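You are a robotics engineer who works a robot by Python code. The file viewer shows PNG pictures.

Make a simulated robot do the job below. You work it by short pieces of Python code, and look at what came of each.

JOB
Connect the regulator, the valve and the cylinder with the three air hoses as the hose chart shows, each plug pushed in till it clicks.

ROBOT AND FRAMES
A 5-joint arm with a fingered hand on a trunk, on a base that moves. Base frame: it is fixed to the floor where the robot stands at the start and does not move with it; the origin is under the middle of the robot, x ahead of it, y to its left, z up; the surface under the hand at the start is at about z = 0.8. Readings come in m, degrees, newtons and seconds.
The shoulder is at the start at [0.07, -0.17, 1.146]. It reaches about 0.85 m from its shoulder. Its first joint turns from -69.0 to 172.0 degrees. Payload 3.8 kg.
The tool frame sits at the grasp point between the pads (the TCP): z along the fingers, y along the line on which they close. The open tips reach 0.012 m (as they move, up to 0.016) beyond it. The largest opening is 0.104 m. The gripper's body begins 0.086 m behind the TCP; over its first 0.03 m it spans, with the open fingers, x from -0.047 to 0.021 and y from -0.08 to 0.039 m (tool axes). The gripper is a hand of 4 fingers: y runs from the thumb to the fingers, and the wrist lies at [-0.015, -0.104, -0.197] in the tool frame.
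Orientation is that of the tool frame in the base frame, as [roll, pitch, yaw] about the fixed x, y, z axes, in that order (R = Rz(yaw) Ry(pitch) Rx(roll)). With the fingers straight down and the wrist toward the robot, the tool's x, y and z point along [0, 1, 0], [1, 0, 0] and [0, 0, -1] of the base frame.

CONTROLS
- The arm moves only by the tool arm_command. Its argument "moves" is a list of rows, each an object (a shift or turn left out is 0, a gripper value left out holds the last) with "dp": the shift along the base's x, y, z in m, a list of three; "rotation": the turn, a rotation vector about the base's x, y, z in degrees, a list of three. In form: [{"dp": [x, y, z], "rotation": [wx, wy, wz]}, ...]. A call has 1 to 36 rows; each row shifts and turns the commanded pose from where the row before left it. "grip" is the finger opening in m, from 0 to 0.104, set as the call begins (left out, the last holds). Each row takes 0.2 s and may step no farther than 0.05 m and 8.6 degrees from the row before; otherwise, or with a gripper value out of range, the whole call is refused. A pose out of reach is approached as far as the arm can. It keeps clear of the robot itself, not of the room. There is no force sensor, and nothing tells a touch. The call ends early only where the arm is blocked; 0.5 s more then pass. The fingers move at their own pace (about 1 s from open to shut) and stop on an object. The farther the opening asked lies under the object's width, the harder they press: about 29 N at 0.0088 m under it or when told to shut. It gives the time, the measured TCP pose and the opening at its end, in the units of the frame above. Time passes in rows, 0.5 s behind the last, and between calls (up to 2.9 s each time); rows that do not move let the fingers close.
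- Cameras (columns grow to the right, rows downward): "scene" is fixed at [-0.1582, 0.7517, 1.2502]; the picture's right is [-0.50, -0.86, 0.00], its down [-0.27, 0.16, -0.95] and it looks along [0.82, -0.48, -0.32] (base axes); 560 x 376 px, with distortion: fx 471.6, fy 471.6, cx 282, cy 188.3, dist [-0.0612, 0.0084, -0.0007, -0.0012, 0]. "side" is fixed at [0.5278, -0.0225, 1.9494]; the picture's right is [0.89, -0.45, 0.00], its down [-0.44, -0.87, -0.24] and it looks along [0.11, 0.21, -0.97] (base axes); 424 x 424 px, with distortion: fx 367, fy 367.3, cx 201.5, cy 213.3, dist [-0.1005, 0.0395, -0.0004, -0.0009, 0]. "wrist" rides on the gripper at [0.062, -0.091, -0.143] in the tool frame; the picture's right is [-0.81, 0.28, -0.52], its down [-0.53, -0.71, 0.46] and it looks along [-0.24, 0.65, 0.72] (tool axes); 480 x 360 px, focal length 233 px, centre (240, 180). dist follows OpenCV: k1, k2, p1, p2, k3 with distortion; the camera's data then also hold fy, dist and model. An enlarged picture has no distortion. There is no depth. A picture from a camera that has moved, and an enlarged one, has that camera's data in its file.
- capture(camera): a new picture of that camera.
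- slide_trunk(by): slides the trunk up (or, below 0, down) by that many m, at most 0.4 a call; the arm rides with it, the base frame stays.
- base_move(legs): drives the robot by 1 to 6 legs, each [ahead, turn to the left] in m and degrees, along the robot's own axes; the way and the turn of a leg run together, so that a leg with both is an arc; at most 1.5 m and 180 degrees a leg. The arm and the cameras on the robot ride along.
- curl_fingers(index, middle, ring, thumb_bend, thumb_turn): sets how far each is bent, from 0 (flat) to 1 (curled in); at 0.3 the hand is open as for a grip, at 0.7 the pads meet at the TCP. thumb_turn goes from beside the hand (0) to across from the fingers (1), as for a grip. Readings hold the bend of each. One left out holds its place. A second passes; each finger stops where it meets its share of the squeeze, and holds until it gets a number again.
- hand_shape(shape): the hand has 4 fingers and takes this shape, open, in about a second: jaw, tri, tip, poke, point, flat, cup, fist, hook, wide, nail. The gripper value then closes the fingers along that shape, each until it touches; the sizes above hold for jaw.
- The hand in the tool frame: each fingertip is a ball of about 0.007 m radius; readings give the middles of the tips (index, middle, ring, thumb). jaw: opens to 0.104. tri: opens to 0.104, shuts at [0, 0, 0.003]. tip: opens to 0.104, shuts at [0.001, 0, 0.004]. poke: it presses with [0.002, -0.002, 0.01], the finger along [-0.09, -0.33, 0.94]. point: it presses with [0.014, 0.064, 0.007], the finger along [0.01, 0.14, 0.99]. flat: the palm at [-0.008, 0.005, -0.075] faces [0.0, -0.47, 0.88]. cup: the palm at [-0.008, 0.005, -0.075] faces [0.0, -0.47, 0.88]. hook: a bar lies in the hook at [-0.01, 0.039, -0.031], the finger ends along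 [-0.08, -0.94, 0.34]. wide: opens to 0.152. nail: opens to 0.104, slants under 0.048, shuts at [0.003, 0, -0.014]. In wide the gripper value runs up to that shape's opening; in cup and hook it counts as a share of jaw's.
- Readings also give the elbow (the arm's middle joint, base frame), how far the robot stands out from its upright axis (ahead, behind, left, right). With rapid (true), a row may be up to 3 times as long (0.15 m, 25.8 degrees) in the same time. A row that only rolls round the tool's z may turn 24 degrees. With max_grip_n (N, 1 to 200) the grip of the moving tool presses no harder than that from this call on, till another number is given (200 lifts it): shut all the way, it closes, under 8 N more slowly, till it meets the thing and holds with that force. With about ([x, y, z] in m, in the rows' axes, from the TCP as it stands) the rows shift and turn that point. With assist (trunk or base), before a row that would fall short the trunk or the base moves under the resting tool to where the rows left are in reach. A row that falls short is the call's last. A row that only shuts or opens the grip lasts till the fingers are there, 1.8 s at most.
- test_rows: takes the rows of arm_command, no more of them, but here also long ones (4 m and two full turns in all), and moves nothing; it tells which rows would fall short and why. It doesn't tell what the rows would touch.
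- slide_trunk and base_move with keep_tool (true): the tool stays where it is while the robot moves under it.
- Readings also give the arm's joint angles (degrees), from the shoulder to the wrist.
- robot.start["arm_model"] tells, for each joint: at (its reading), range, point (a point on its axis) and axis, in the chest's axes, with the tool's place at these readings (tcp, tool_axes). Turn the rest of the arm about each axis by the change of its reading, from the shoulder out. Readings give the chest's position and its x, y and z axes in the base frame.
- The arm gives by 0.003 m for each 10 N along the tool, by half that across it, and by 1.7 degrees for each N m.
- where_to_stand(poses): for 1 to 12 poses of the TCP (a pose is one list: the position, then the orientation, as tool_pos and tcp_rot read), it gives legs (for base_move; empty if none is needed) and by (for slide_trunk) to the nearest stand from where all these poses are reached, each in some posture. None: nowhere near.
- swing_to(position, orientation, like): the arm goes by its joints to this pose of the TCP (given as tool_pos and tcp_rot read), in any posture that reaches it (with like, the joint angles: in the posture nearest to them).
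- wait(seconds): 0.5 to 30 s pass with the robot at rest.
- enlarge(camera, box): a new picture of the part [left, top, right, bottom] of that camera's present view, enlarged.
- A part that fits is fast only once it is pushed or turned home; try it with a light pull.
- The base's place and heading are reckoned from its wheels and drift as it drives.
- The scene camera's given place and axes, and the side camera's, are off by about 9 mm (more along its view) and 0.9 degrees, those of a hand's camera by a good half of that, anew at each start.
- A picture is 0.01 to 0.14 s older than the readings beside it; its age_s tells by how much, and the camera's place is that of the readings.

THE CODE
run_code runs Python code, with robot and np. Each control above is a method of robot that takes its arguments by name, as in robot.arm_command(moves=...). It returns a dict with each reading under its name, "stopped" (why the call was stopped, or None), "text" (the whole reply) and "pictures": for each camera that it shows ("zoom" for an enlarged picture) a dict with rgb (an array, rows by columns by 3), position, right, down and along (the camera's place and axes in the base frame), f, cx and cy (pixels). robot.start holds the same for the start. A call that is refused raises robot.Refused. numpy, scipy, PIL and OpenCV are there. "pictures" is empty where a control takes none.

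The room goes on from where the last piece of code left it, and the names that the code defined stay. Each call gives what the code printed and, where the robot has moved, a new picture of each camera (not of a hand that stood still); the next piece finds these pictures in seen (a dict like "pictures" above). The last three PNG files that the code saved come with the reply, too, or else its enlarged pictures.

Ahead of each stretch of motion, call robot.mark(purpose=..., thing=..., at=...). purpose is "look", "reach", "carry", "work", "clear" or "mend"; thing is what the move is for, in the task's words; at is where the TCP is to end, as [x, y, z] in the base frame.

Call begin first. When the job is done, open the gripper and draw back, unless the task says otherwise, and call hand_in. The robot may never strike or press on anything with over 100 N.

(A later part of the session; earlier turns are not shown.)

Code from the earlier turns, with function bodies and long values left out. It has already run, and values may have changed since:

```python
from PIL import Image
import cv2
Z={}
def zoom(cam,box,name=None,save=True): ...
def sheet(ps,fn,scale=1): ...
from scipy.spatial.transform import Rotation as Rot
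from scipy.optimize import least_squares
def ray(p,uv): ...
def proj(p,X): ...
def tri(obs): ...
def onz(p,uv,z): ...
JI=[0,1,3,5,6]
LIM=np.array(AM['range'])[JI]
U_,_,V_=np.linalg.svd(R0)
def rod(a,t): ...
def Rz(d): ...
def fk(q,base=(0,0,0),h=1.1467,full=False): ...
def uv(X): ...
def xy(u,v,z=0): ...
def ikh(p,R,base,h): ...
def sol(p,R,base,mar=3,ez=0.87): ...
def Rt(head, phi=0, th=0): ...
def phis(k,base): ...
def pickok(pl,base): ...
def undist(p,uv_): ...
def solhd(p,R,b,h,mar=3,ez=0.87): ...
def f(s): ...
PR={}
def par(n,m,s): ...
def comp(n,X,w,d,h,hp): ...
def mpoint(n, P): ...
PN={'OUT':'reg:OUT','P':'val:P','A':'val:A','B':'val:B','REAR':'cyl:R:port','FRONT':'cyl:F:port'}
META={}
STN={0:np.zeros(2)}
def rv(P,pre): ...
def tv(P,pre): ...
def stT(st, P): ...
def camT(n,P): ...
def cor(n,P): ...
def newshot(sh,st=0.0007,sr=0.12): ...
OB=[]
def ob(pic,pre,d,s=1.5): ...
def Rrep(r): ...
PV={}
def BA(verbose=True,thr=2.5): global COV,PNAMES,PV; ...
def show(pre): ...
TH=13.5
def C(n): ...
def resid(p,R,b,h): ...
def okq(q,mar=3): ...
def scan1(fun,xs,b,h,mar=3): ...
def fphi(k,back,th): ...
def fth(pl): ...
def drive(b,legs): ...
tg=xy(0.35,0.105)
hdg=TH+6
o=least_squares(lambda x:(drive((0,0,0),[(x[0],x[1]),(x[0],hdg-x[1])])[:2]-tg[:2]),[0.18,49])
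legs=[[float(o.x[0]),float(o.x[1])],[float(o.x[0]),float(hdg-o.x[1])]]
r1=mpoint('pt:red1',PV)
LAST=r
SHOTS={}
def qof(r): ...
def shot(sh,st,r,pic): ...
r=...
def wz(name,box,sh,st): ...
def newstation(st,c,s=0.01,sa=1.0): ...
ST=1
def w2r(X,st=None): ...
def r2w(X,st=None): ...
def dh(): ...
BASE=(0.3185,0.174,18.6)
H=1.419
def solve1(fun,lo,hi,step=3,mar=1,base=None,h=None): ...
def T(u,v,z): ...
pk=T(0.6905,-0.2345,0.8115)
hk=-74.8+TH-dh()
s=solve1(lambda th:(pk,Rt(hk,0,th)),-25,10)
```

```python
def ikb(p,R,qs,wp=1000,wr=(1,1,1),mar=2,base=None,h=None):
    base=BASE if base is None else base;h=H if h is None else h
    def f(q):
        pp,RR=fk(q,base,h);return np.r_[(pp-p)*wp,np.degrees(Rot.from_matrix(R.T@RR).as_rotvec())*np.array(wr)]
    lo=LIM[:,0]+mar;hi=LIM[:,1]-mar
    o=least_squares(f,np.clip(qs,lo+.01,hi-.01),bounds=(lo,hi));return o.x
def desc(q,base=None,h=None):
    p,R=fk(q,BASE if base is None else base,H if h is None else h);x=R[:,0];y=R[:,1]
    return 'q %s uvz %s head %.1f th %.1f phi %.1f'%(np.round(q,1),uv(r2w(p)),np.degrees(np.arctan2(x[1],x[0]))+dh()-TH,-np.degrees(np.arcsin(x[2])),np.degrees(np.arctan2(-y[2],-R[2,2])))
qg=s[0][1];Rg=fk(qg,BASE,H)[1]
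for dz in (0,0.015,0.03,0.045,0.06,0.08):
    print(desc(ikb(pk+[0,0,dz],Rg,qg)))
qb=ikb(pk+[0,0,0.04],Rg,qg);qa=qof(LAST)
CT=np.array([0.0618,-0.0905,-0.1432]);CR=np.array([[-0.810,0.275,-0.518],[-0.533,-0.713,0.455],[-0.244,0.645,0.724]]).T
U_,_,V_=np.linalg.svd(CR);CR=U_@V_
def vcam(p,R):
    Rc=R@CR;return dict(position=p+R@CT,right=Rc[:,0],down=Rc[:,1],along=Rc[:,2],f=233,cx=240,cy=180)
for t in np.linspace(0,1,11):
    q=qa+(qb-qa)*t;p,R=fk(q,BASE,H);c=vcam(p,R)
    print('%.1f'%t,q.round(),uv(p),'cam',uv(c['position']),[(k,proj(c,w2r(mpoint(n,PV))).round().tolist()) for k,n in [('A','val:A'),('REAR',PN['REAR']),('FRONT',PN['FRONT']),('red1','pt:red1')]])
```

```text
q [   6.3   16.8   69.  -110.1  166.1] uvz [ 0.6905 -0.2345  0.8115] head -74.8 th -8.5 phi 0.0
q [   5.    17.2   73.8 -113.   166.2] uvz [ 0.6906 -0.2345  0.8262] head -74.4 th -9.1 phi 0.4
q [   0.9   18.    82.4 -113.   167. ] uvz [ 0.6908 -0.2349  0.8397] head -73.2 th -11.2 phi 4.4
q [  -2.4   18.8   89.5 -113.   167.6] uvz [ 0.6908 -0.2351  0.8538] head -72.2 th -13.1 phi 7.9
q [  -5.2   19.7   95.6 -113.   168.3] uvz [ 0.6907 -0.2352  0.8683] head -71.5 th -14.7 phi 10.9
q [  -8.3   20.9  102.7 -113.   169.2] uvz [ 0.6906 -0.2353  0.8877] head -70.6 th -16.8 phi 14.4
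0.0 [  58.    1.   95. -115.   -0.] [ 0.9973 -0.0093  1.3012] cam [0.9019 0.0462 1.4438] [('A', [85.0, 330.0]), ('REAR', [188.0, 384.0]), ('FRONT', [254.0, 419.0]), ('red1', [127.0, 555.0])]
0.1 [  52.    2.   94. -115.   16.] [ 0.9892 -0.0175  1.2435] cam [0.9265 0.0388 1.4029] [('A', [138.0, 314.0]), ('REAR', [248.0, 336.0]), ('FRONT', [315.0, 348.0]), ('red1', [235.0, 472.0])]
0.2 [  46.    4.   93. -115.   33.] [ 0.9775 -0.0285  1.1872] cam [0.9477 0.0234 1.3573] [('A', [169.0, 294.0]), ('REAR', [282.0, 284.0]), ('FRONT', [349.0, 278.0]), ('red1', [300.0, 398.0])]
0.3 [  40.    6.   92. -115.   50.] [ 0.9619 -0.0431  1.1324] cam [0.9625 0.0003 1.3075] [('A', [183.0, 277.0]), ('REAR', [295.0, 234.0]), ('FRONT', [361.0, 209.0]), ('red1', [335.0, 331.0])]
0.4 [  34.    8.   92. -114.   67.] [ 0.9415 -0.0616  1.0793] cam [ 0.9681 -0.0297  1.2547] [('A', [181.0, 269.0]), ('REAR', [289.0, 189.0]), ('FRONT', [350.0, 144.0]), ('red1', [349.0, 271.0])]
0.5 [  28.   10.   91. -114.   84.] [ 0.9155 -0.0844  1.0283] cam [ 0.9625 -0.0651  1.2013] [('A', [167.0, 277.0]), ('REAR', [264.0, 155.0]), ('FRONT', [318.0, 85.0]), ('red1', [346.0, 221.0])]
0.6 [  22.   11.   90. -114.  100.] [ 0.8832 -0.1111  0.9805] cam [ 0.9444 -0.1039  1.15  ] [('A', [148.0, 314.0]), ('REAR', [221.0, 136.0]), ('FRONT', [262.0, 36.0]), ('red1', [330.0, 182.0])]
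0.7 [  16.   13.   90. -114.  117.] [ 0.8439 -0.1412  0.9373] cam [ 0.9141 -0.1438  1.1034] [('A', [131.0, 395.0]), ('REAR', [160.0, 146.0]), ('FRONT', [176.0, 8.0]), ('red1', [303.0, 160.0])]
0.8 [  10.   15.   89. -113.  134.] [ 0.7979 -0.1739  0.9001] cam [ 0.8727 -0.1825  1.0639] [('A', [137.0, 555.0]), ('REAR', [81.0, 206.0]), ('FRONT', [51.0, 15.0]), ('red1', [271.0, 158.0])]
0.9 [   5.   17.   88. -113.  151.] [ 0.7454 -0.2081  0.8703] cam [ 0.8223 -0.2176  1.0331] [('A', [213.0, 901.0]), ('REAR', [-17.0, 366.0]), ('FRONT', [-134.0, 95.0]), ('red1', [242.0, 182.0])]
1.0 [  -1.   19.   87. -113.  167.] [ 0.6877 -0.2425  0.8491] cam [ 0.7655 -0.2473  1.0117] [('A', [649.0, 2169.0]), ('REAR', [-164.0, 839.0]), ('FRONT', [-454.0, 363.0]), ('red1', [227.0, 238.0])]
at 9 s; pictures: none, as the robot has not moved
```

```python
from scipy.interpolate import CubicSpline
def rows_from(poses):
    rows=[]
    for (p0,Ra),(p1,Rb) in zip(poses[:-1],poses[1:]):
        rows.append(dict(dp=[float(v) for v in p1-p0],rotation=[float(v) for v in np.degrees(Rot.from_matrix(Rb@Ra.T).as_rotvec())]))
    return rows
def jpath(qs,vp=0.04,vr=7.5,ease=(1,1)):
    qs=np.array(qs,float)
    P=[fk(q,BASE,H) for q in qs]
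    d=[max(np.linalg.norm(b[0]-a[0])/vp,np.degrees(Rot.from_matrix(b[1]@a[1].T).magnitude())/vr,1e-3) for a,b in zip(P[:-1],P[1:])]
    s=np.r_[0,np.cumsum(d)]
    from scipy.interpolate import PchipInterpolator
    sp=PchipInterpolator(s,qs) if len(qs)>2 else (lambda x:qs[0]+np.multiply.outer(np.array(x)/s[-1],qs[1]-qs[0]))
    ss=np.linspace(0,s[-1],200);PP=[fk(q,BASE,H) for q in sp(ss)]
    c=np.r_[0,np.cumsum([max(np.linalg.norm(b[0]-a[0])/vp,np.degrees(Rot.from_matrix(b[1]@a[1].T).magnitude())/vr) for a,b in zip(PP[:-1],PP[1:])])]
    n=1
    while True:
        w=np.ones(n)
        for i,e in enumerate((0.35,0.7)):
            if i<n:
                if ease[0]: w[i]=min(w[i],e)
                if ease[1]: w[n-1-i]=min(w[n-1-i],e)
        if w.sum()>=c[-1]: break
        n+=1
    cc=np.r_[0,np.cumsum(w)]/w.sum()*c[-1]
    return sp(np.interp(cc,c,ss))
QC=qof(LAST).astype(float)   # commanded configuration
def brief(r):
    print('t',r['time_s'],'stopped',r['stopped'],'pos',r['tool_pos'],'rot',r['tcp_rot'],'open',r['opening'],'q',qof(r),'chest',r['chest position'],r['trunk travel left (down, up)'])
    print('   tips',r['fingertips'],r['bend'])
    ex=[l for l in r['text'].split('\n') if l.split(':')[0] not in r]
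    if ex: print('   ',ex)
def run(Q,test=False,extra=0,**kw):
    global QC,LAST
    poses=[fk(q,BASE,H) for q in Q];rows=rows_from(poses)+[dict(dp=[0,0,0])]*extra
    if test: print(len(rows),robot.test_rows(moves=rows)['text']);return
    r=robot.arm_command(moves=rows,**kw);QC=np.array(Q[-1]);LAST=r;brief(r)
    print('   aim',poses[-1][0],'q',QC.round(1),'err mm',((np.array(r['tool_pos'])-poses[-1][0])*1000).round(1),'rot err',np.degrees(Rot.from_matrix(Rrep(r)@poses[-1][1].T).as_rotvec()).round(1))
    return r
qv=np.array([8,12,92,-110,115.]);print(desc(qv));p,R=fk(qv,BASE,H);c=vcam(p,R)
print('cam',uv(c['position']),[(k,proj(c,w2r(mpoint(n,PV))).round().tolist()) for k,n in [('A','val:A'),('REAR',PN['REAR']),('FRONT',PN['FRONT']),('red1','pt:red1')]])
Q=jpath([QC,qv]);run(Q,test=True)
r=robot.hand_shape(shape='tip');brief(r)
r=run(Q,grip=0.028)
```

```text
q [   8.   12.   92. -110.  115.] uvz [ 0.7939 -0.123   0.8923] head -22.6 th 3.7 phi 22.1
cam [ 0.8701 -0.1321  1.0547] [('A', [24.0, 438.0]), ('REAR', [105.0, 100.0]), ('FRONT', [146.0, -67.0]), ('red1', [292.0, 144.0])]
19 every row is in reach
fingertips at the last pose, as now bent (base frame): [[0.795, 0.006, 0.867], [0.778, 0.008, 0.867], [0.761, 0.009, 0.872], [0.81, 0.113, 0.913]]
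t 9.4 stopped None pos [0.971, 0.225, 1.3008] rot [-179.9, 0.6, 108.3] open 0.0977 q [  57.5    0.7   94.7 -115.2   -0.3] chest [0.3182, 0.1752, 1.4191] [-0.872, 0.068]
   tips [[0.0001, 0.0583, 0.0025], [-0.0087, -0.0048, -0.0461], [-0.0266, -0.0062, -0.0512], [0.0001, -0.0587, 0.0022]] [0.31, 0.92, 0.93, 0.3, 0.97]
t 13.8 stopped None pos [0.7973, 0.0586, 0.8919] rot [-158.0, 3.8, -9.7] open 0.0281 q [   7.8   11.9   92.2 -110.1  115.2] chest [0.3185, 0.1751, 1.4191] [-0.872, 0.068]
   tips [[0.0001, 0.0202, 0.0038], [-0.0087, -0.0037, -0.0466], [-0.0253, -0.0066, -0.0546], [-0.0003, -0.0228, 0.0017]] [0.59, 0.93, 0.95, 0.59, 1.0]
   aim [0.8005 0.0571 0.8923] q [   8.   12.   92. -110.  115.] err mm [-3.2  1.5 -0.4] rot err [-0.   0.1 -0.1]
at 14 s; pictures: scene, wrist, side
```

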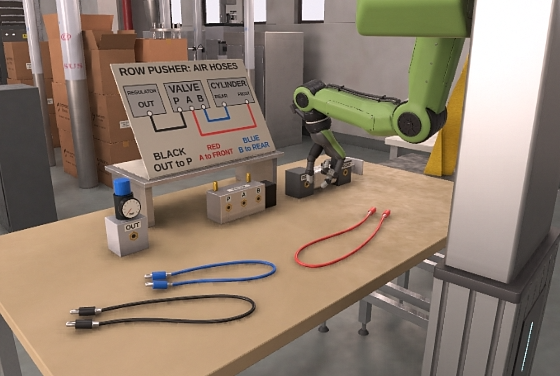

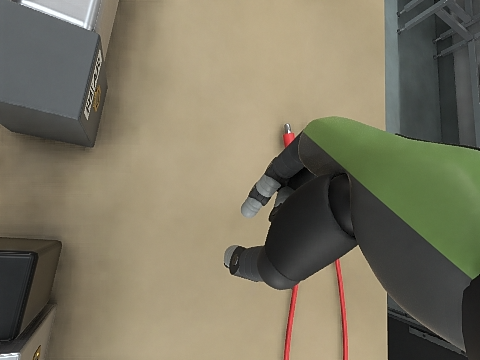

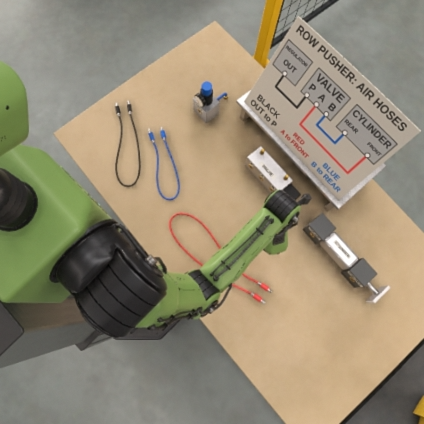

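```python
shot(2,1,LAST,seen['wrist']);newshot(2)
def sz(name,box,cam='scene'):
    zoom(cam,box,name);META[name]=(cam,0,0)
wz('w2_cyl',[0,10,192,154],2,1)
wz('w2_fin',[170,115,386,277],2,1)
sz('s2_hand',[285,140,375,200])
```

```text
at 14 s; pictures: 037_zoom.png, 038_zoom.png, 039_zoom.png
```

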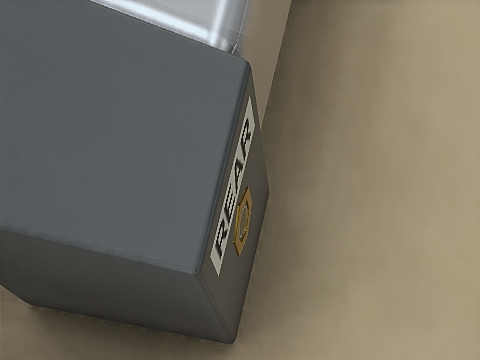

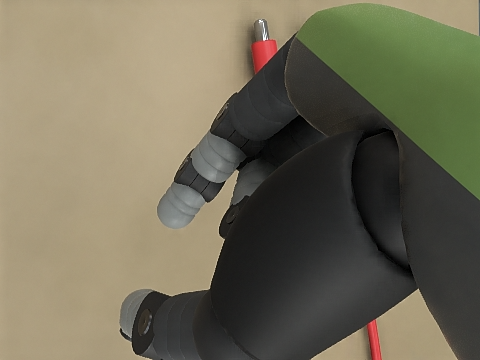

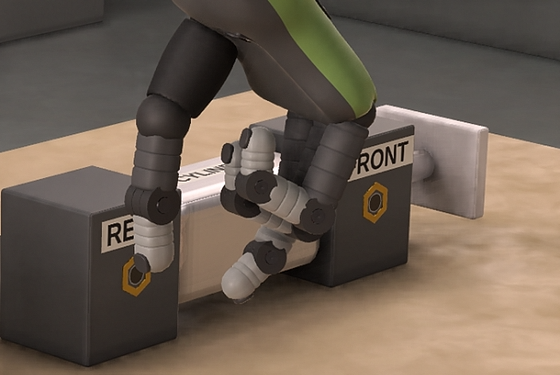

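```python
def mount():
    global CT,CR
    ts=[];Rs=[]
    for s in SHOTS.values():
        r=s['r'];c=s['cam'];R=Rrep(r);ts.append(R.T@(c['position']-np.array(r['tool_pos'])));Rs.append(R.T@np.c_[c['right'],c['down'],c['along']])
    CT=np.clip(np.mean(ts,0),np.array([0.062,-0.091,-0.143])-.0005,np.array([0.062,-0.091,-0.143])+.0005);CR=Rot.from_matrix(Rs).mean().as_matrix();return np.array(ts)
print(mount(),CT,CR.T)
def toolT(sh,P):
    s=SHOTS[sh];c=s['cam'];R=np.c_[c['right'],c['down'],c['along']];o=np.array(c['position'])
    o=o+tv(P,f'sh{sh}_t');R=rv(P,f'sh{sh}_r')@R
    Rs,ts=stT(s['st'],P);o=Rs@o+ts;R=Rs@R
    Rt_=R@CR.T;return o-Rt_@CT,Rt_
_mp=mpoint
def mpoint(n,P):
    s=n.split(':')
    if s[0]=='tl':
        sh=int(s[1]);p,R=toolT(sh,P);return p+R@np.array(SHOTS[sh]['r']['fingertips'][{'i':0,'m':1,'r':2,'t':3}[s[2]]])
    return _mp(n,P)
ren={'fr:idx0':'tl:0:i','fr:mid0':'tl:0:m','fr:rng0':'tl:0:r','fr:thb0':'tl:0:t'}
OB[:]=[(a,ren.get(b,b),c,d) for a,b,c,d in OB]
for k in list(PR):
    if k[:4] in('idx0','mid0','rng0','thb0'): PR.pop(k)
ob('w2_cyl','cyl:R:',dict(tfl=(198,276),tfr=(250,61),bfl=(234,344),bfr=(270,190),port=(243,221)),2.5)
ob('w2_fin','tl:2:',dict(i=(175.5,210),t=(141,310)),2)
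ob('s2_hand','tl:2:',dict(i=(237,284),t=(156,254)),2)
BA();show(['scene','wrist','st1','sh2','z0'])
for o in OB:
    if o[1][:2]=='tl': print(o[:2],proj(C(o[0]),mpoint(o[1],PV))-o[2])
print('red1 tip',uv(onz(C('w2_fin'),(260,19),PV['z0']+0.008)),uv(onz(C('w_red'),(353,110),PV['z0']+0.008)))
```

```text
[[ 0.0621 -0.0885 -0.1433]
 [ 0.0611 -0.0904 -0.1432]
 [ 0.0636 -0.0889 -0.1435]] [ 0.0623 -0.0905 -0.1434] [[-0.8105  0.2749 -0.5172]
 [-0.5326 -0.7134  0.4554]
 [-0.2437  0.6446  0.7246]]
cost 103.64463422564121 n 226
  outlier w_hand tl:0:t [-3.0634 -7.677 ]
  outlier w2_fin tl:2:t [3.7301 7.3231]
scene_t0=0.0072(0.0044) scene_r0=0.5832(0.0932) scene_t1=-0.0033(0.0020) scene_r1=0.5767(0.1956) scene_t2=0.0007(0.0040) scene_r2=-0.3029(0.0999)
wrist_t0=-0.0032(0.0006) wrist_r0=0.1002(0.1615) wrist_t1=-0.0019(0.0007) wrist_r1=0.3224(0.1693) wrist_t2=0.0044(0.0009) wrist_r2=-0.0130(0.1579)
st1_x=-0.0031(0.0020) st1_y=0.0055(0.0031) st1_a=0.3307(0.2608)
sh2_t0=-0.0001(0.0007) sh2_r0=-0.0096(0.1151) sh2_t1=-0.0001(0.0007) sh2_r1=-0.0014(0.1157) sh2_t2=-0.0002(0.0006) sh2_r2=-0.0101(0.1157)
z0=0.8019(0.0010)
('s_hand2', 'tl:0:i') [0.6895 0.7141]
('s_hand2', 'tl:0:t') [-0.4834  0.5243]
('s_hand2', 'tl:0:r') [-3.0699  1.2101]
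('w_hand2', 'tl:0:i') [-1.5992 -0.4494]
('w_hand2', 'tl:0:m') [-2.6898 -2.7295]
('w_hand2', 'tl:0:r') [ 0.6051 -2.2309]
('w_hand', 'tl:0:t') [-3.0634 -7.677 ]
('w2_fin', 'tl:2:i') [-0.9571 -1.4112]
('w2_fin', 'tl:2:t') [3.7301 7.3231]
('s2_hand', 'tl:2:i') [1.5962 0.7865]
('s2_hand', 'tl:2:t') [-1.4141 -1.5101]
red1 tip [ 0.7011 -0.2613  0.8099] [ 0.6991 -0.2625  0.8099]
at 14 s; pictures: none, as the robot has not moved
```

```python
OB[:]=[o for o in OB if not(o[0][0]=='w' and o[1].endswith(':t'))]
BA();show(['wrist','st1','z0'])
def pose_est(sh):
    p,R=toolT(sh,PV);return p,R
def offs(sh):
    p,R=toolT(sh,PV);Rs,ts=stT(ST,PV);pc,Rc=fk(QC,BASE,H)
    return w2r(p)-pc,np.degrees(Rot.from_matrix(Rs.T@R@Rc.T).as_rotvec())
print(offs(2))
z0=PV['z0']
X=np.array([onz(C('w_red'),p,z0+0.008) for p in [(353,110),(148,96)]]);ax=(X[0]-X[1])/np.linalg.norm(X[0]-X[1])
G=X[0]-ax*(0.014+0.018);print(uv(G),np.degrees(np.arctan2(ax[1],ax[0]))-TH)
pk=w2r(np.r_[G[:2],z0+0.0115]);hk=np.degrees(np.arctan2(ax[1],ax[0]))-dh()
s=solve1(lambda th:(pk,Rt(hk,0,th)),-25,10);print(s);qg=s[0][1];Rg=fk(qg,BASE,H)[1]
qb=ikb(pk+[0,0,0.032]-offs(2)[0],Rg,qg);print(desc(qb))
Q=jpath([QC,qb]);print([round(fk(q,BASE,H)[0][2],3) for q in Q])
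r=run(Q);shot(3,1,r,r['pictures']['wrist']) if 'wrist' in r['pictures'] else print('nopic')
newshot(3)
wz('w3_a',[160,150,304,258],3,1);sz('s3_a',[335,175,425,235])
```

```text
cost 76.22926903381004 n 222
wrist_t0=-0.0038(0.0008) wrist_r0=-0.0005(0.1671) wrist_t1=-0.0027(0.0007) wrist_r1=0.4090(0.1829) wrist_t2=0.0048(0.0011) wrist_r2=0.0373(0.1656)
st1_x=-0.0026(0.0020) st1_y=0.0050(0.0032) st1_a=0.3725(0.2679)
z0=0.8018(0.0010)
(array([-0.0022, -0.    , -0.0012]), array([-0.0033,  0.0672, -0.1812]))
[ 0.6906 -0.2318  0.8098] -73.40697862706914
[(np.float64(-7.392079013780505), array([   6.4124,   16.6964,   69.5303, -110.4868,  164.2892]))]
q [   0.4   18.2   84.3 -113.   165.2] uvz [ 0.693  -0.2327  0.8444] head -71.4 th -10.7 phi 5.5
[np.float64(0.892), np.float64(0.889), np.float64(0.883), np.float64(0.876), np.float64(0.869), np.float64(0.862), np.float64(0.856), np.float64(0.852), np.float64(0.848), np.float64(0.845), np.float64(0.844)]
t 16.4 stopped None pos [0.7264, -0.0708, 0.8442] rot [-174.6, -10.7, -58.1] open 0.0281 q [   0.4   18.2   84.4 -113.1  165.1] chest [0.3184, 0.175, 1.4191] [-0.872, 0.068]
   tips [[0.0001, 0.0202, 0.0038], [-0.0087, -0.0037, -0.0466], [-0.0253, -0.0066, -0.0546], [-0.0003, -0.0228, 0.0017]] [0.59, 0.93, 0.95, 0.59, 1.0]
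   aim [ 0.7292 -0.0721  0.8444] q [   0.4   18.2   84.3 -113.   165.2] err mm [-2.8  1.3 -0.2] rot err [-0.   0.1  0.2]
nopic
at 16 s; pictures: scene, wrist, side, 041_zoom.png, 042_zoom.png
```

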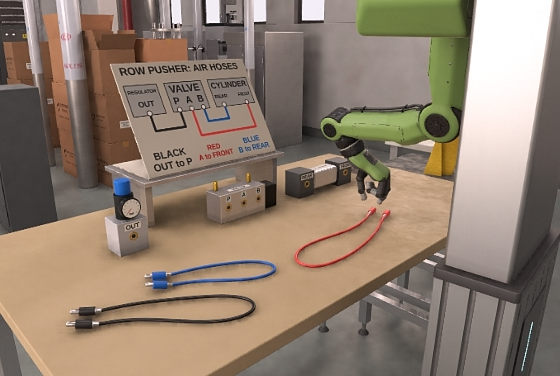

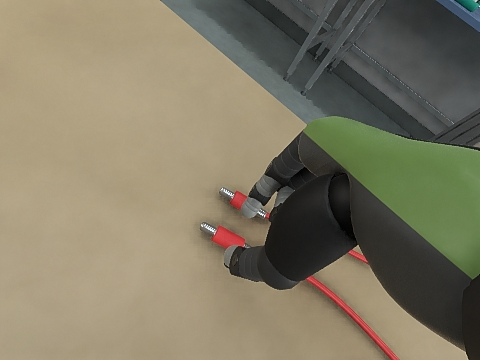

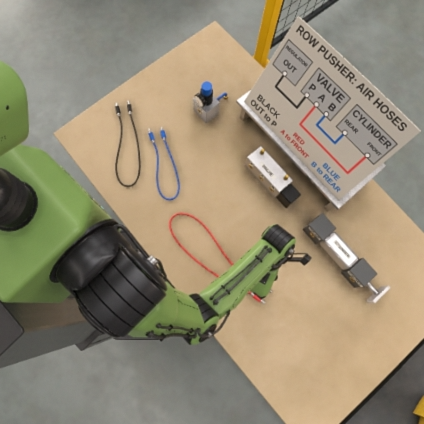

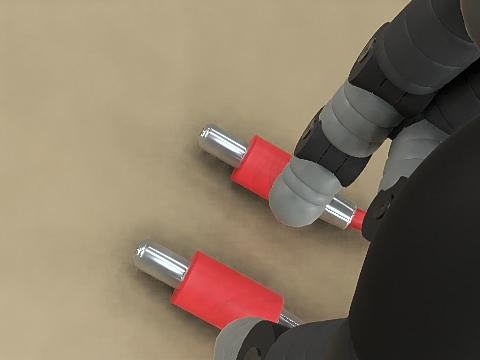

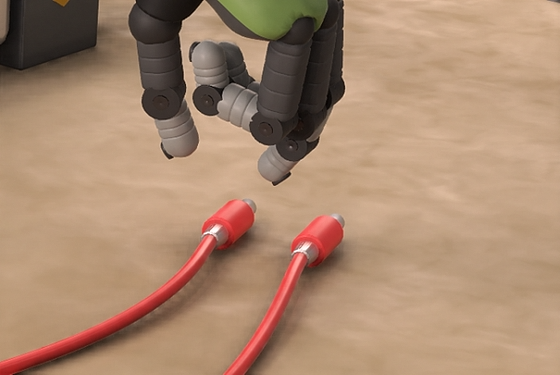

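```python
def wshot(sh,r=None):
    r=LAST if r is None else r
    pic=robot.capture(camera='wrist')['pictures']['wrist'];shot(sh,ST,r,pic);newshot(sh)
shot(3,1,LAST,seen['wrist']);print(Z['w3_a']['position'],seen['wrist']['position'])
PROF=[(0.0,0.002),(0.0022,0.004),(0.014,0.004),(0.014,0.008),(0.040,0.008),(0.040,0.0055),(0.050,0.0045)]  # (distance from tip, radius)
def draw_plug(im,c,tip,ax,col=(0,255,0),k=1):
    e1=np.cross(ax,tip-c['position']);e1/=np.linalg.norm(e1);e2=np.cross(ax,e1)
    def P_(X): return tuple(((proj(c,X)+0.5)*k*16-8).astype(int).tolist())
    for sgn in(1,-1):
        pts=[P_(tip-ax*s+sgn*e1*r_) for s,r_ in PROF]
        for a,b in zip(pts[:-1],pts[1:]): cv2.line(im,a,b,col,1,cv2.LINE_AA,4)
    for s,r_ in [PROF[0],PROF[3],PROF[4],PROF[6]]:
        for t in np.linspace(0,2*np.pi,36,endpoint=False):
            cv2.circle(im,P_(tip-ax*s+r_*(np.cos(t)*e1+np.sin(t)*e2)),8,col,-1,cv2.LINE_AA,4)
def big(n,k=2): return cv2.resize(Z[n]['rgb'],None,fx=k,fy=k,interpolation=cv2.INTER_CUBIC)
def dirv(h,pt=0): return Rz(h)@np.array([np.cos(np.radians(pt)),0,np.sin(np.radians(pt))])
for k,X in [('r1tip',xy(0.699,-0.2625)),('r2tip',xy(0.66,-0.273)),('r2fer',xy(0.646,-0.2245)),('r1fer',xy(0.685,-0.214))]: par(k+'_x',X[0],0.05);par(k+'_y',X[1],0.05)
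ob('w_red','pt:',dict(r1tip=(352,110),r2tip=(352,250),r1fer=(148,96),r2fer=(136,246)),2)
ob('t_red','pt:',dict(r1tip=(311,219.5),r2tip=(269,286.5),r1fer=(229,168),r2fer=(186,232)),1.5)
ob('s3_a','pt:',dict(r1tip=(251,205),r2tip=(339,219),r1fer=(209,240),r2fer=(300,257)),2)
ob('w2_fin','pt:',dict(r1tip=(260,20)),1.5)
ob('w3_a','pt:',dict(r1tip=(140,251),r2tip=(205,135),r2fer=(353,217)),2)
ob('w3_a','tl:3:',dict(i=(295.5,201)),2)
ob('s3_a','tl:3:',dict(i=(274,167),t=(180,139)),2)
BA();show(['wrist','st1','sh3','z0']);print(offs(3))
im=big('w3_a')
for k in '12':
    a=mpoint(f'pt:r{k}tip',PV);b=mpoint(f'pt:r{k}fer',PV);ax=(a-b)/np.linalg.norm(a-b);print(uv(a),np.linalg.norm(a-b),np.degrees(np.arctan2(ax[1],ax[0]))-TH)
    draw_plug(im,C('w3_a'),a,ax,k=2)
Image.fromarray(im).save('o.png')
```

```text
[ 0.811  -0.0604  1.0049] [ 0.811  -0.0604  1.0049]
cost 92.82358652934809 n 260
wrist_t0=-0.0041(0.0006) wrist_r0=-0.0799(0.1547) wrist_t1=-0.0032(0.0006) wrist_r1=0.5254(0.1565) wrist_t2=0.0045(0.0009) wrist_r2=0.0813(0.1429)
st1_x=-0.0024(0.0016) st1_y=0.0035(0.0020) st1_a=0.4736(0.1989)
sh3_t0=0.0002(0.0006) sh3_r0=-0.0148(0.1147) sh3_t1=-0.0002(0.0006) sh3_r1=-0.0331(0.1129) sh3_t2=-0.0003(0.0006) sh3_r2=0.0230(0.1177)
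z0=0.8019(0.0007)
(array([-0.0007, -0.0009,  0.0001]), array([-0.0739,  0.1363,  0.0993]))
[ 0.6997 -0.2623  0.8097] 0.049678605433326965 -73.51514937034949
[ 0.6611 -0.273   0.8097] 0.049882373302780926 -73.87397976132783
at 16 s; pictures: o.png
```

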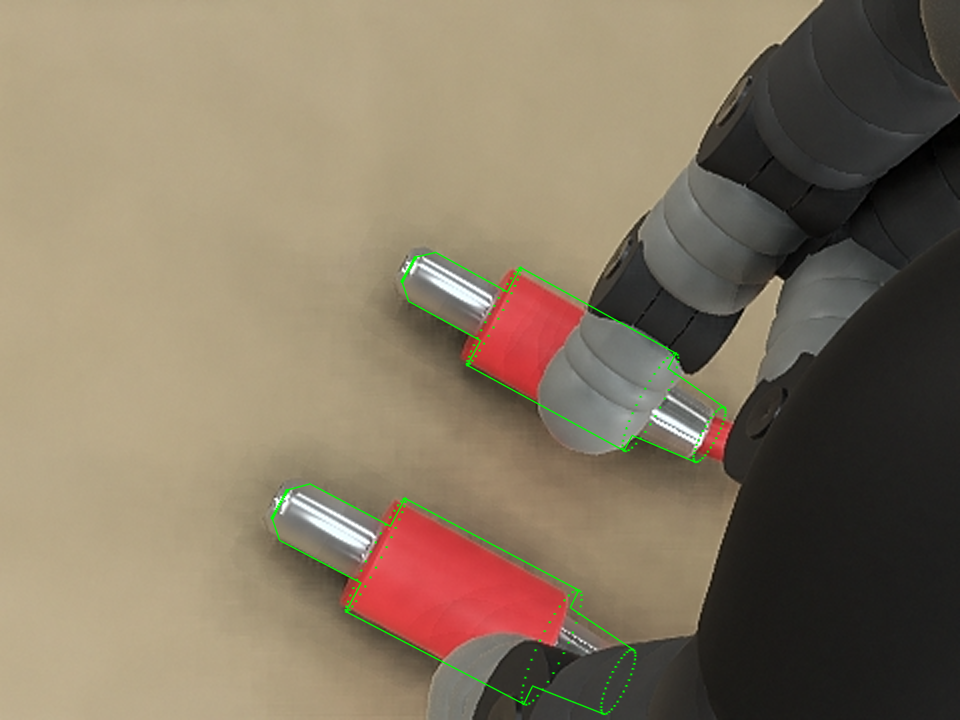

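```python
z0=PV['z0']
def lin(p0,R0_,p1,R1,fr,qs,mar=1.0):
    Q=[];q=qs;dv=Rot.from_matrix(R1@R0_.T).as_rotvec()
    for t in fr:
        q=ikb(p0+(p1-p0)*t,Rot.from_rotvec(dv*t).as_matrix()@R0_,q,mar=mar);Q.append(q)
    return Q
a=mpoint('pt:r1tip',PV);b=mpoint('pt:r1fer',PV);ax=(a-b)/np.linalg.norm(a-b)
G=a-ax*0.0305;hk=np.degrees(np.arctan2(ax[1],ax[0]))-dh()
OFF=offs(3)[0]
pk=w2r(np.r_[G[:2],z0+0.011])-OFF+Rt(hk)[:,1]*0.0003
s=solve1(lambda th:(pk,Rt(hk,-2,th)),-25,10);qg=s[0][1];Rg=fk(qg,BASE,H)[1];print(desc(qg))
Q=[QC]+[ikb(pk+[0,0,dz],Rg,qg,mar=1.5) for dz in (0.026,0.018,0.010,0.004,0.001,0)]
for q in Q: print(desc(q))
robot.mark(purpose='reach',thing='red hose plug',at=[float(v) for v in pk])
r=run(Q,grip=0.024);wshot(4)
wz('w4_a',[170,160,290,250+0],4,1);sz('s4_a',[335,175,425,235])
```

```text
q [   8.4   16.6   66.2 -111.3  163.1] uvz [ 0.6914 -0.2324  0.8128] head -73.3 th -6.0 phi -2.0
q [   0.4   18.2   84.3 -113.   165.2] uvz [ 0.6934 -0.2336  0.8444] head -71.3 th -10.7 phi 5.5
q [   2.7   17.7   79.5 -113.5  163.9] uvz [ 0.6921 -0.2329  0.8366] head -71.4 th -8.9 phi 2.7
q [   5.1   17.3   74.6 -113.5  163.5] uvz [ 0.692  -0.2327  0.8294] head -72.2 th -7.7 phi 0.5
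q [   7.7   16.9   69.1 -113.5  163.1] uvz [ 0.6917 -0.2324  0.8227] head -73.1 th -6.3 phi -2.1
q [   8.2   16.7   67.3 -112.2  163.1] uvz [ 0.6916 -0.2324  0.8167] head -73.2 th -6.1 phi -2.1
q [   8.4   16.6   66.4 -111.5  163.1] uvz [ 0.6916 -0.2324  0.8137] head -73.3 th -6.1 phi -2.0
q [   8.4   16.6   66.2 -111.3  163.1] uvz [ 0.6916 -0.2324  0.8127] head -73.3 th -6.0 phi -2.0
t 18.1 stopped None pos [0.7265, -0.0682, 0.8122] rot [178.2, -6.1, -60.3] open 0.0238 q [   8.3   16.6   66.4 -111.2  163.2] chest [0.3178, 0.1753, 1.4192] [-0.872, 0.068]
   tips [[0.0002, 0.0193, 0.0045], [-0.0087, -0.0037, -0.0466], [-0.0249, -0.0068, -0.0564], [0.0003, -0.0193, 0.0033]] [0.61, 0.93, 0.95, 0.62, 1.0]
   aim [ 0.7272 -0.0714  0.8127] q [   8.4   16.6   66.2 -111.3  163.1] err mm [-0.7  3.2 -0.5] rot err [ 0.  -0.2  0. ]
at 18 s; pictures: scene, wrist, side, 046_zoom.png, 047_zoom.png
```

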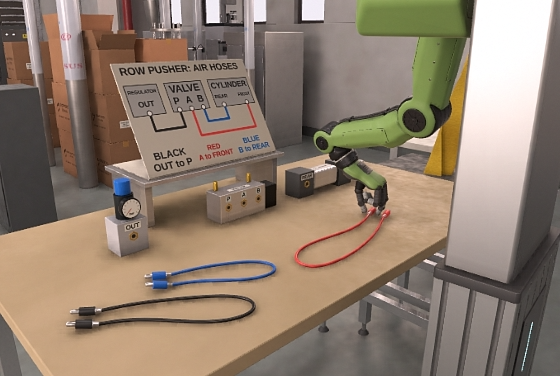

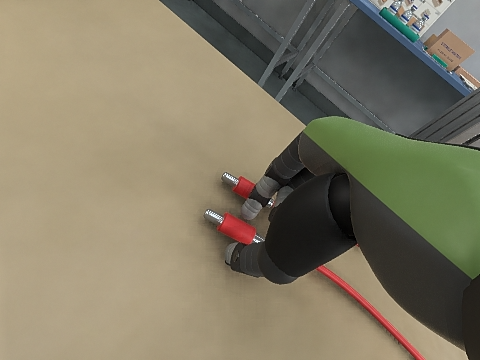

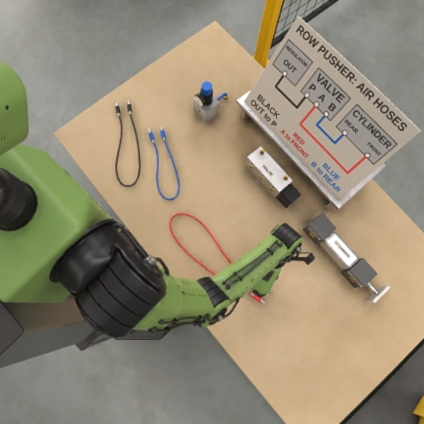

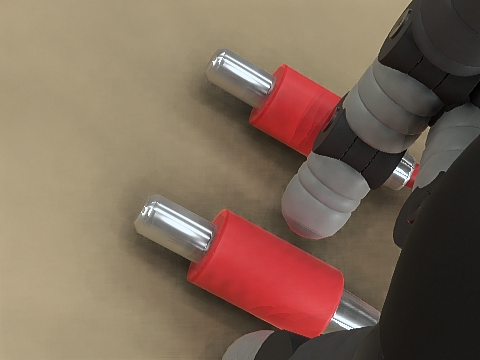

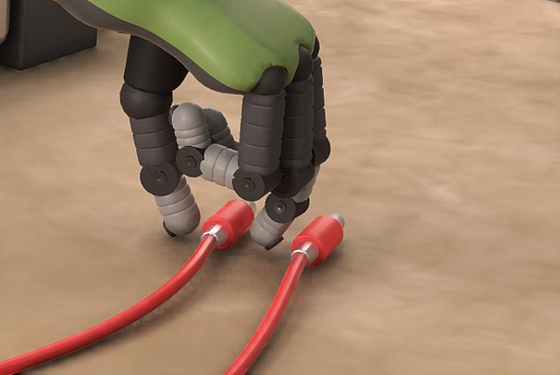

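```python
r=robot.arm_command(moves=[dict(dp=[0,0,0])],grip=0.0);LAST=r;brief(r);wshot(5)
wz('w5_a',[190,185,270,245+0],5,1);sz('s5_a',[335,175,425,235])
```

```text
t 19.4 stopped None pos [0.7267, -0.0683, 0.812] rot [178.2, -6.1, -60.3] open 0.0056 q [   8.3   16.6   66.4 -111.2  163.2] chest [0.3182, 0.1752, 1.4191] [-0.872, 0.068]
   tips [[0.0007, 0.0114, 0.0041], [-0.009, -0.0038, -0.0522], [-0.0247, -0.0069, -0.0594], [0.0004, -0.0106, 0.0032]] [0.66, 0.96, 0.98, 0.67, 1.0]
at 19 s; pictures: scene, wrist, side, 051_zoom.png, 052_zoom.png
```

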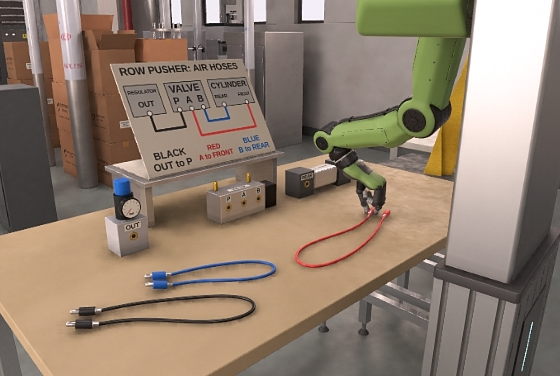

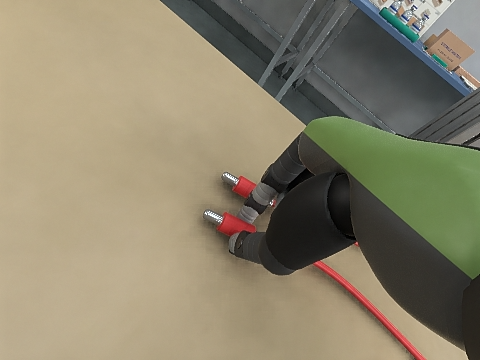

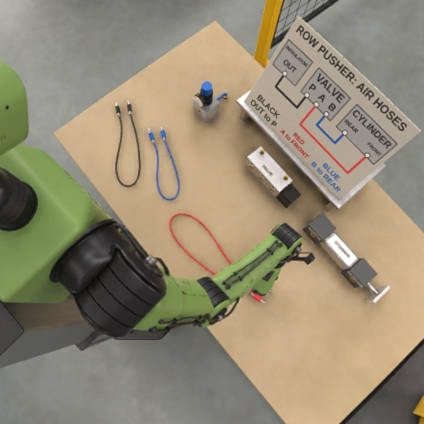

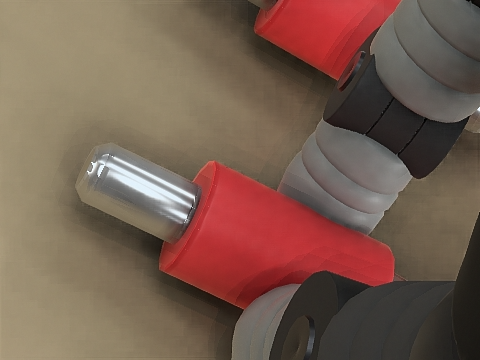

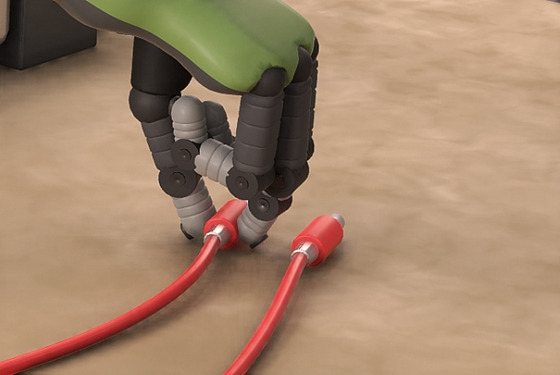

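```python
from scipy.ndimage import map_coordinates,gaussian_filter
SH=dict(rt=0.004,rb=0.0075,lt=0.014,lb=0.026,ch=0.002,cb=0.0006)
def circles(sh):
    return [(0,sh['rt']-sh['ch']*0.9),(sh['ch'],sh['rt']),(sh['lt'],sh['rt']),(sh['lt'],sh['rb']-sh['cb']),(sh['lt']+sh['cb'],sh['rb']),(sh['lt']+sh['lb']-sh['cb'],sh['rb']),(sh['lt']+sh['lb'],sh['rb']-sh['cb'])]
def projN(c,X):
    d=X-c['position'];z=d@c['along'];return np.stack([c['cx']+c['f']*(d@c['right'])/z,c['cy']+c['f']*(d@c['down'])/z],-1)
def model_pts(c,tip,ax,sh,spec):
    """returns 3D contour points and a second point along the contour"""
    v=c['position']-tip;vp=v-ax*(v@ax);D=np.linalg.norm(vp);e2=vp/D;e1=np.cross(ax,e2);A=[];B=[]
    def cp(s,r_,t): return tip-ax*s+r_*(np.cos(t)*e2+np.sin(t)*e1)
    for it in spec:
        if it[0]=='side':
            _,r_,sg,s0,s1,n=it;r_=sh[r_];t=sg*np.arccos(r_/D)
            for s in np.linspace(s0,s1,n): A.append(cp(s,r_,t));B.append(cp(s+1e-4,r_,t))
        else:
            _,i,t0,t1,n=it;s,r_=circles(sh)[i]
            for t in np.radians(np.linspace(t0,t1,n)): A.append(cp(s,r_,t));B.append(cp(s,r_,t+0.01))
    return np.array(A),np.array(B)
_lab={}
def lab(n):
    if n not in _lab: _lab[n]=gaussian_filter(cv2.cvtColor(Z[n]['rgb'].astype(np.uint8),cv2.COLOR_RGB2LAB).astype(float)*np.array([0.6,1.5,1.5]),(0.8,0.8,0))
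    return _lab[n]
def edges(n,a,b,rng):
    t=b-a;t/=np.linalg.norm(t,axis=1)[:,None];nr=np.c_[-t[:,1],t[:,0]];k=np.arange(-rng,rng+.01,0.25);L=lab(n)
    pr=0
    for w in(-1.5,0,1.5):
        P=a[:,None]+nr[:,None]*k[None,:,None]+t[:,None]*w
        pr=pr+np.stack([map_coordinates(L[...,j],[P[...,1],P[...,0]],order=1,mode='nearest') for j in range(3)],-1)
    g=np.linalg.norm(np.gradient(pr,axis=1),axis=2)*np.exp(-0.5*(k/rng/0.9)**2);i=g.argmax(1)
    return a+nr*k[i][:,None],nr,g.max(1)
def axes2(ax):
    e1=np.cross(ax,[0.1,0.2,1]);e1/=np.linalg.norm(e1);return e1,np.cross(ax,e1)
def fitplug(views,tip,ax,free=(),prior=None,rngs=(10,6,3,2),sh=None):
    sh=dict(SH if sh is None else sh);e1,e2=axes2(ax);x=np.zeros(5+len(free))
    def un(x):
        a=ax+e1*x[3]*0.02+e2*x[4]*0.02;s=dict(sh)
        for j,k in enumerate(free): s[k]=sh[k]+x[5+j]*1e-3
        return tip+x[:3]*1e-3,a/np.linalg.norm(a),s
    for rng in rngs:
        t,a,s=un(x);E=[]
        for n,c,spec in views:
            A,B=model_pts(c,t,a,s,spec);E.append(edges(n,projN(c,A),projN(c,B),max(2,rng*min(1,c['f']/np.linalg.norm(t-c['position'])/7000))))
        def res(x):
            t,a,s=un(x);r=[x*0.02]
            for (n,c,spec),(e,nr,g) in zip(views,E): r.append(((projN(c,model_pts(c,t,a,s,spec)[0])-e)*nr).sum(1))
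            if prior: r.append(np.atleast_1d(prior(t,a,s)))
            return np.concatenate(r)
        o=least_squares(res,x,loss='cauchy',f_scale=max(0.8,rng/4));x=o.x
    t,a,s=un(x);ims=[]
    for (n,c,spec),(e,nr,g) in zip(views,E):
        im=big(n);A=projN(c,model_pts(c,t,a,s,spec)[0])
        for p in e: cv2.circle(im,tuple(((p+.5)*32-8).astype(int).tolist()),24,(255,255,0),-1,cv2.LINE_AA,4)
        for p in A: cv2.circle(im,tuple(((p+.5)*32-8).astype(int).tolist()),16,(0,255,0),-1,cv2.LINE_AA,4)
        cv2.circle(im,tuple(((proj(c,t)+.5)*32-8).astype(int).tolist()),40,(255,0,255),1,cv2.LINE_AA,4)
        x0,y0=np.maximum(A.min(0)*2-50,0).astype(int);x1,y1=(A.max(0)*2+50).astype(int);ims.append(im[y0:y1,x0:x1])
    sheet(ims,'fit.png');print('median res px',np.median(abs(o.fun[len(x):])).round(2))
    return t,a,s
def spec(b1=0.038,b2=0.038,rear=False,front=True,tipside=True):
    s=[('side','rb',1,0.0155,b1,14),('side','rb',-1,0.0155,b2,14)]
    if tipside: s+=[('side','rt',1,0.003,0.011,8),('side','rt',-1,0.003,0.011,8)]
    if front: s+=[('arc',3,95,135,4),('arc',3,-135,-95,4),('arc',0,130,230,6)]
    if rear: s+=[('arc',5,-70,70,10)]
    return s
a=mpoint('pt:r1tip',PV);b=mpoint('pt:r1fer',PV);ax=(a-b)/np.linalg.norm(a-b)
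ob('w4_a','pt:',dict(r1tip=(141,212),r2tip=(213,64)),2);ob('w4_a','tl:4:',dict(i=(311,209)),2);ob('s4_a','tl:4:',dict(i=(266,232),t=(183,219)),2);BA()
t4,a4,s4=fitplug([('w4_a',C('w4_a'),spec(0.037,0.03,rear=True))],a+ax*0.001,ax,free=('rt','rb','lt','lb'),prior=lambda t,a,s:[(t[2]-PV['z0']-s['rb'])*1e4,a[2]*300])
print(uv(t4),a4,s4)
```

```text
cost 102.56865679734024 n 270
median res px 0.01
[ 0.6997 -0.2625  0.809 ] [ 0.4878 -0.8729  0.0001] {'rt': np.float64(0.00396353864065001), 'rb': np.float64(0.007435160912650923), 'lt': np.float64(0.01331325529481041), 'lb': np.float64(0.0262990344307875), 'ch': 0.002, 'cb': 0.0006}
at 19 s; pictures: fit.png
```

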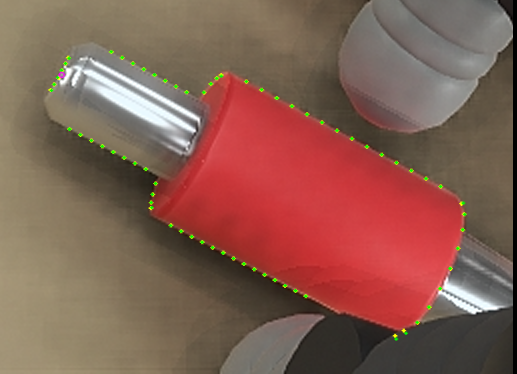

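```python
def edges(n,a,b,rng):
    t=b-a;t/=np.linalg.norm(t,axis=1)[:,None];nr=np.c_[-t[:,1],t[:,0]];k=np.arange(-rng,rng+.01,0.2);L=lab(n)
    pr=0
    for w in(-1.5,0,1.5):
        P=a[:,None]+nr[:,None]*k[None,:,None]+t[:,None]*w
        pr=pr+np.stack([map_coordinates(L[...,j],[P[...,1],P[...,0]],order=1,mode='nearest') for j in range(3)],-1)
    g=gaussian_filter(np.linalg.norm(np.gradient(pr,axis=1),axis=2),(0,2),mode='nearest')*np.exp(-0.5*(k/max(rng,5))**2);i=g.argmax(1)
    return a+nr*k[i][:,None],nr,g.max(1)
def spec(b1=0.038,b2=0.038,rear=False,front=True,tipside=True):
    s=[('side','rb',1,0.0155,b1,14),('side','rb',-1,0.0155,b2,14)]
    if tipside: s+=[('side','rt',1,0.003,0.011,6),('side','rt',-1,0.003,0.011,6)]
    if front: s+=[('arc',3,95,130,5),('arc',3,-130,-95,5)]
    if rear: s+=[('arc',5,*rear,8)]
    return s
def tcam(n):
    """camera of wrist picture n in the tool frame"""
    p=Z[n];o=CT+CR@tv(PV,'wrist_t');R=CR@rv(PV,'wrist_r')
    return dict(position=o,right=R[:,0],down=R[:,1],along=R[:,2],f=p['f'],cx=p['cx'],cy=p['cy'])
def intool(c,sh):
    p,R=toolT(sh,PV);return dict(c,position=R.T@(c['position']-p),right=R.T@c['right'],down=R.T@c['down'],along=R.T@c['along'])
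def rep(t,a): print('tip in tool mm',(t*1000).round(2),'axis',a,'yaw %.1f pitch(z) %.1f'%(np.degrees(np.arctan2(a[1],a[0])),np.degrees(np.arcsin(a[2]))),'at x=0:',((t-a*t[0]/a[0])*1000).round(2))
p4,R4=toolT(4,PV);t=R4.T@(t4+a4*0.0007-p4);a=R4.T@a4;rep(t,a)
t,a,_=fitplug([('w4_a',tcam('w4_a'),spec(0.037,0.03,rear=(-60,60)))],t,a);rep(t,a)
t5,a5,_=fitplug([('w5_a',tcam('w5_a'),spec(0.025,0.025,rear=(20,70)))],t,a);rep(t5,a5)
```

```text
tip in tool mm [31.79  0.61  7.69] axis [0.9942 0.0146 0.106 ] yaw 0.8 pitch(z) 6.1 at x=0: [0.   0.14 4.3 ]
median res px 0.38
tip in tool mm [31.57  0.17  6.88] axis [ 0.9981 -0.0112  0.0601] yaw -0.6 pitch(z) 3.4 at x=0: [0.   0.52 4.98]
median res px 0.27
tip in tool mm [31.95  0.66  9.  ] axis [ 0.9909 -0.0169  0.1335] yaw -1.0 pitch(z) 7.7 at x=0: [0.   1.21 4.69]
at 19 s; pictures: fit.png
```

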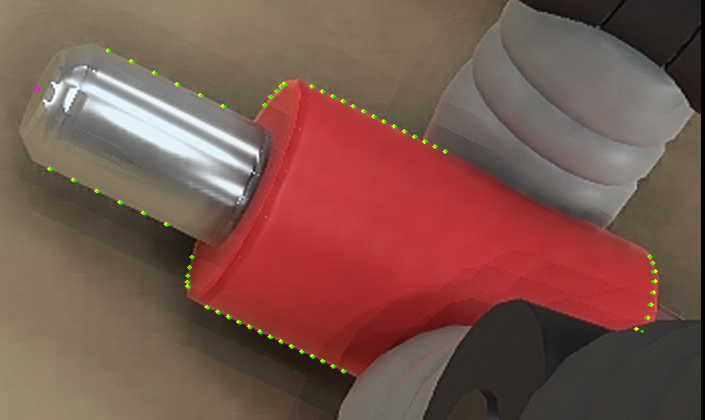

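```python
def align(a):
    v=np.cross(a,[1,0,0]);s=np.linalg.norm(v);return Rot.from_rotvec(v/max(s,1e-9)*np.arcsin(min(s,1))).as_matrix()
def port(k):
    c=PN[k].split(':')[0];return mpoint(PN[k],PV),PV[c+'_yaw']
def plugpose(k,gap,ph,t,a,dv=0,dz=0,dyaw=0):
    X,yw=port(k);X=X+Rz(yw)@np.array([-gap,dv,dz]);R=Rt(yw+dyaw-dh(),ph,0)@align(a);return w2r(X)-R@t-OFF,R
def plugq(k,gap,t,a,lo=-20,hi=55,**kw):
    s=solve1(lambda ph:plugpose(k,gap,ph,t,a,**kw),lo,hi);return s[0][1] if s else None
def rp(n,c):
    X=mpoint(n,PV);return proj(c,w2r(X)).round().tolist()
TIP=np.array([0.0318,0.0003,0.008]);AXP=np.array([0.9942,-0.005,0.107]);AXP/=np.linalg.norm(AXP)
for g in (0.06,0.05,0.005,-0.014):
    q=plugq('A',g,TIP,AXP);c=vcam(*fk(q,BASE,H));print(g,desc(q),uv(c['position']),[rp(n,c) for n in('val:P','val:A','val:B','val:tfl','val:tfr')])
pc,Rc=fk(QC,BASE,H)
q1=ikb(pc+[0,0,0.03],Rc,QC)
q2=ikb(T(0.79,-0.135,0.868),Rt(TH-dh()-35,22,-6),q1);q3=plugq('A',0.05,TIP,AXP,dz=0.003)
print(desc(q1),desc(q2),desc(q3),sep='\n')
Q=jpath([QC,q1,q2,q3],vp=0.03,vr=7)
for q in Q: print(desc(q))
run(Q,test=True)
```

```text
0.06 q [  5.9  -1.8  85.1 -86.1  99.6] uvz [0.8166 0.0258 0.8436] head -4.0 th -4.6 phi 39.6 [ 0.8638 -0.0076  1.0162] [[93.0, 230.0], [128.0, 168.0], [163.0, 107.0], [42.0, 287.0], [173.0, 54.0]]
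0.05 q [  7.7  -1.6  83.  -85.7  99.7] uvz [0.8266 0.0258 0.8436] head -4.0 th -4.6 phi 39.4 [ 0.8738 -0.0073  1.0162] [[107.0, 236.0], [141.0, 175.0], [175.0, 114.0], [60.0, 294.0], [189.0, 64.0]]
0.005 q [ 15.9  -1.2  72.  -83.   99.8] uvz [0.8716 0.0259 0.8436] head -4.0 th -4.6 phi 38.9 [ 0.9189 -0.0061  1.0165] [[165.0, 263.0], [197.0, 204.0], [229.0, 146.0], [135.0, 325.0], [256.0, 105.0]]
-0.014 q [ 19.6  -1.   66.6 -81.4  99.8] uvz [0.8906 0.026  0.8436] head -4.0 th -4.6 phi 38.7 [ 0.9379 -0.0056  1.0166] [[188.0, 274.0], [220.0, 215.0], [251.0, 158.0], [165.0, 337.0], [282.0, 121.0]]
q [   1.2   17.9   82.5 -113.   164.2] uvz [ 0.6928 -0.2328  0.8401] head -70.9 th -9.8 phi 4.4
q [   3.3   12.2   92.6 -101.6  132.2] uvz [ 0.79   -0.1353  0.8681] head -37.5 th -4.0 phi 24.2
q [  7.7  -1.7  83.6 -86.4  99.7] uvz [0.8266 0.0258 0.8466] head -4.0 th -4.6 phi 39.5
q [   8.4   16.6   66.2 -111.3  163.1] uvz [ 0.6923 -0.2322  0.8127] head -73.3 th -6.0 phi -2.0
q [   6.1   17.    71.1 -111.9  163.6] uvz [ 0.6916 -0.2339  0.8198] head -72.7 th -7.3 phi -0.3
q [   1.8   17.8   80.6 -112.9  164.2] uvz [ 0.6901 -0.234   0.8357] head -71.2 th -9.4 phi 3.3
q [   1.3   17.7   85.8 -112.5  162.6] uvz [ 0.7104 -0.2241  0.8505] head -68.9 th -9.7 phi 7.9
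q [   1.5   17.    88.5 -110.9  158.1] uvz [ 0.7295 -0.2098  0.8575] head -64.2 th -8.3 phi 11.6
q [   1.8   16.2   90.1 -109.2  153. ] uvz [ 0.745  -0.1952  0.8615] head -59.0 th -6.9 phi 14.6
q [   2.2   15.3   91.2 -107.3  147.6] uvz [ 0.7584 -0.1803  0.8642] head -53.5 th -5.7 phi 17.3
q [   2.5   14.3   92.  -105.4  142.1] uvz [ 0.7706 -0.1649  0.8661] head -47.8 th -4.8 phi 19.8
q [   2.9   13.2   92.5 -103.3  136.5] uvz [ 0.7819 -0.1487  0.8675] head -42.0 th -4.2 phi 22.3
q [   3.4   11.8   92.6 -101.1  130.9] uvz [ 0.7924 -0.1308  0.8681] head -36.1 th -4.0 phi 24.8
q [  4.   10.1  92.2 -98.7 125.3] uvz [ 0.8019 -0.1094  0.8669] head -30.3 th -3.8 phi 27.3
q [  4.6   8.   91.2 -96.2 119.6] uvz [ 0.8103 -0.0845  0.8643] head -24.5 th -3.7 phi 30.0
q [  5.4   5.6  89.8 -93.6 114.2] uvz [ 0.817  -0.0577  0.8605] head -18.9 th -3.7 phi 32.5
q [  6.1   3.2  88.  -91.2 109.2] uvz [ 0.8219 -0.0305  0.8562] head -13.8 th -3.9 phi 35.0
q [  6.9   0.8  86.  -88.8 104.4] uvz [ 0.825  -0.0031  0.8516] head -8.9 th -4.2 phi 37.2
q [  7.4  -0.8  84.4 -87.2 101.2] uvz [0.8263 0.0162 0.8483] head -5.6 th -4.4 phi 38.7
q [  7.7  -1.7  83.6 -86.4  99.7] uvz [0.8266 0.0258 0.8466] head -4.0 th -4.6 phi 39.5
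16 every row is in reach
fingertips at the last pose, as now bent (base frame): [[0.801, 0.206, 0.837], [0.791, 0.18, 0.888], [0.775, 0.175, 0.895], [0.797, 0.222, 0.851]]
at 19 s; pictures: scene, wrist, side
```

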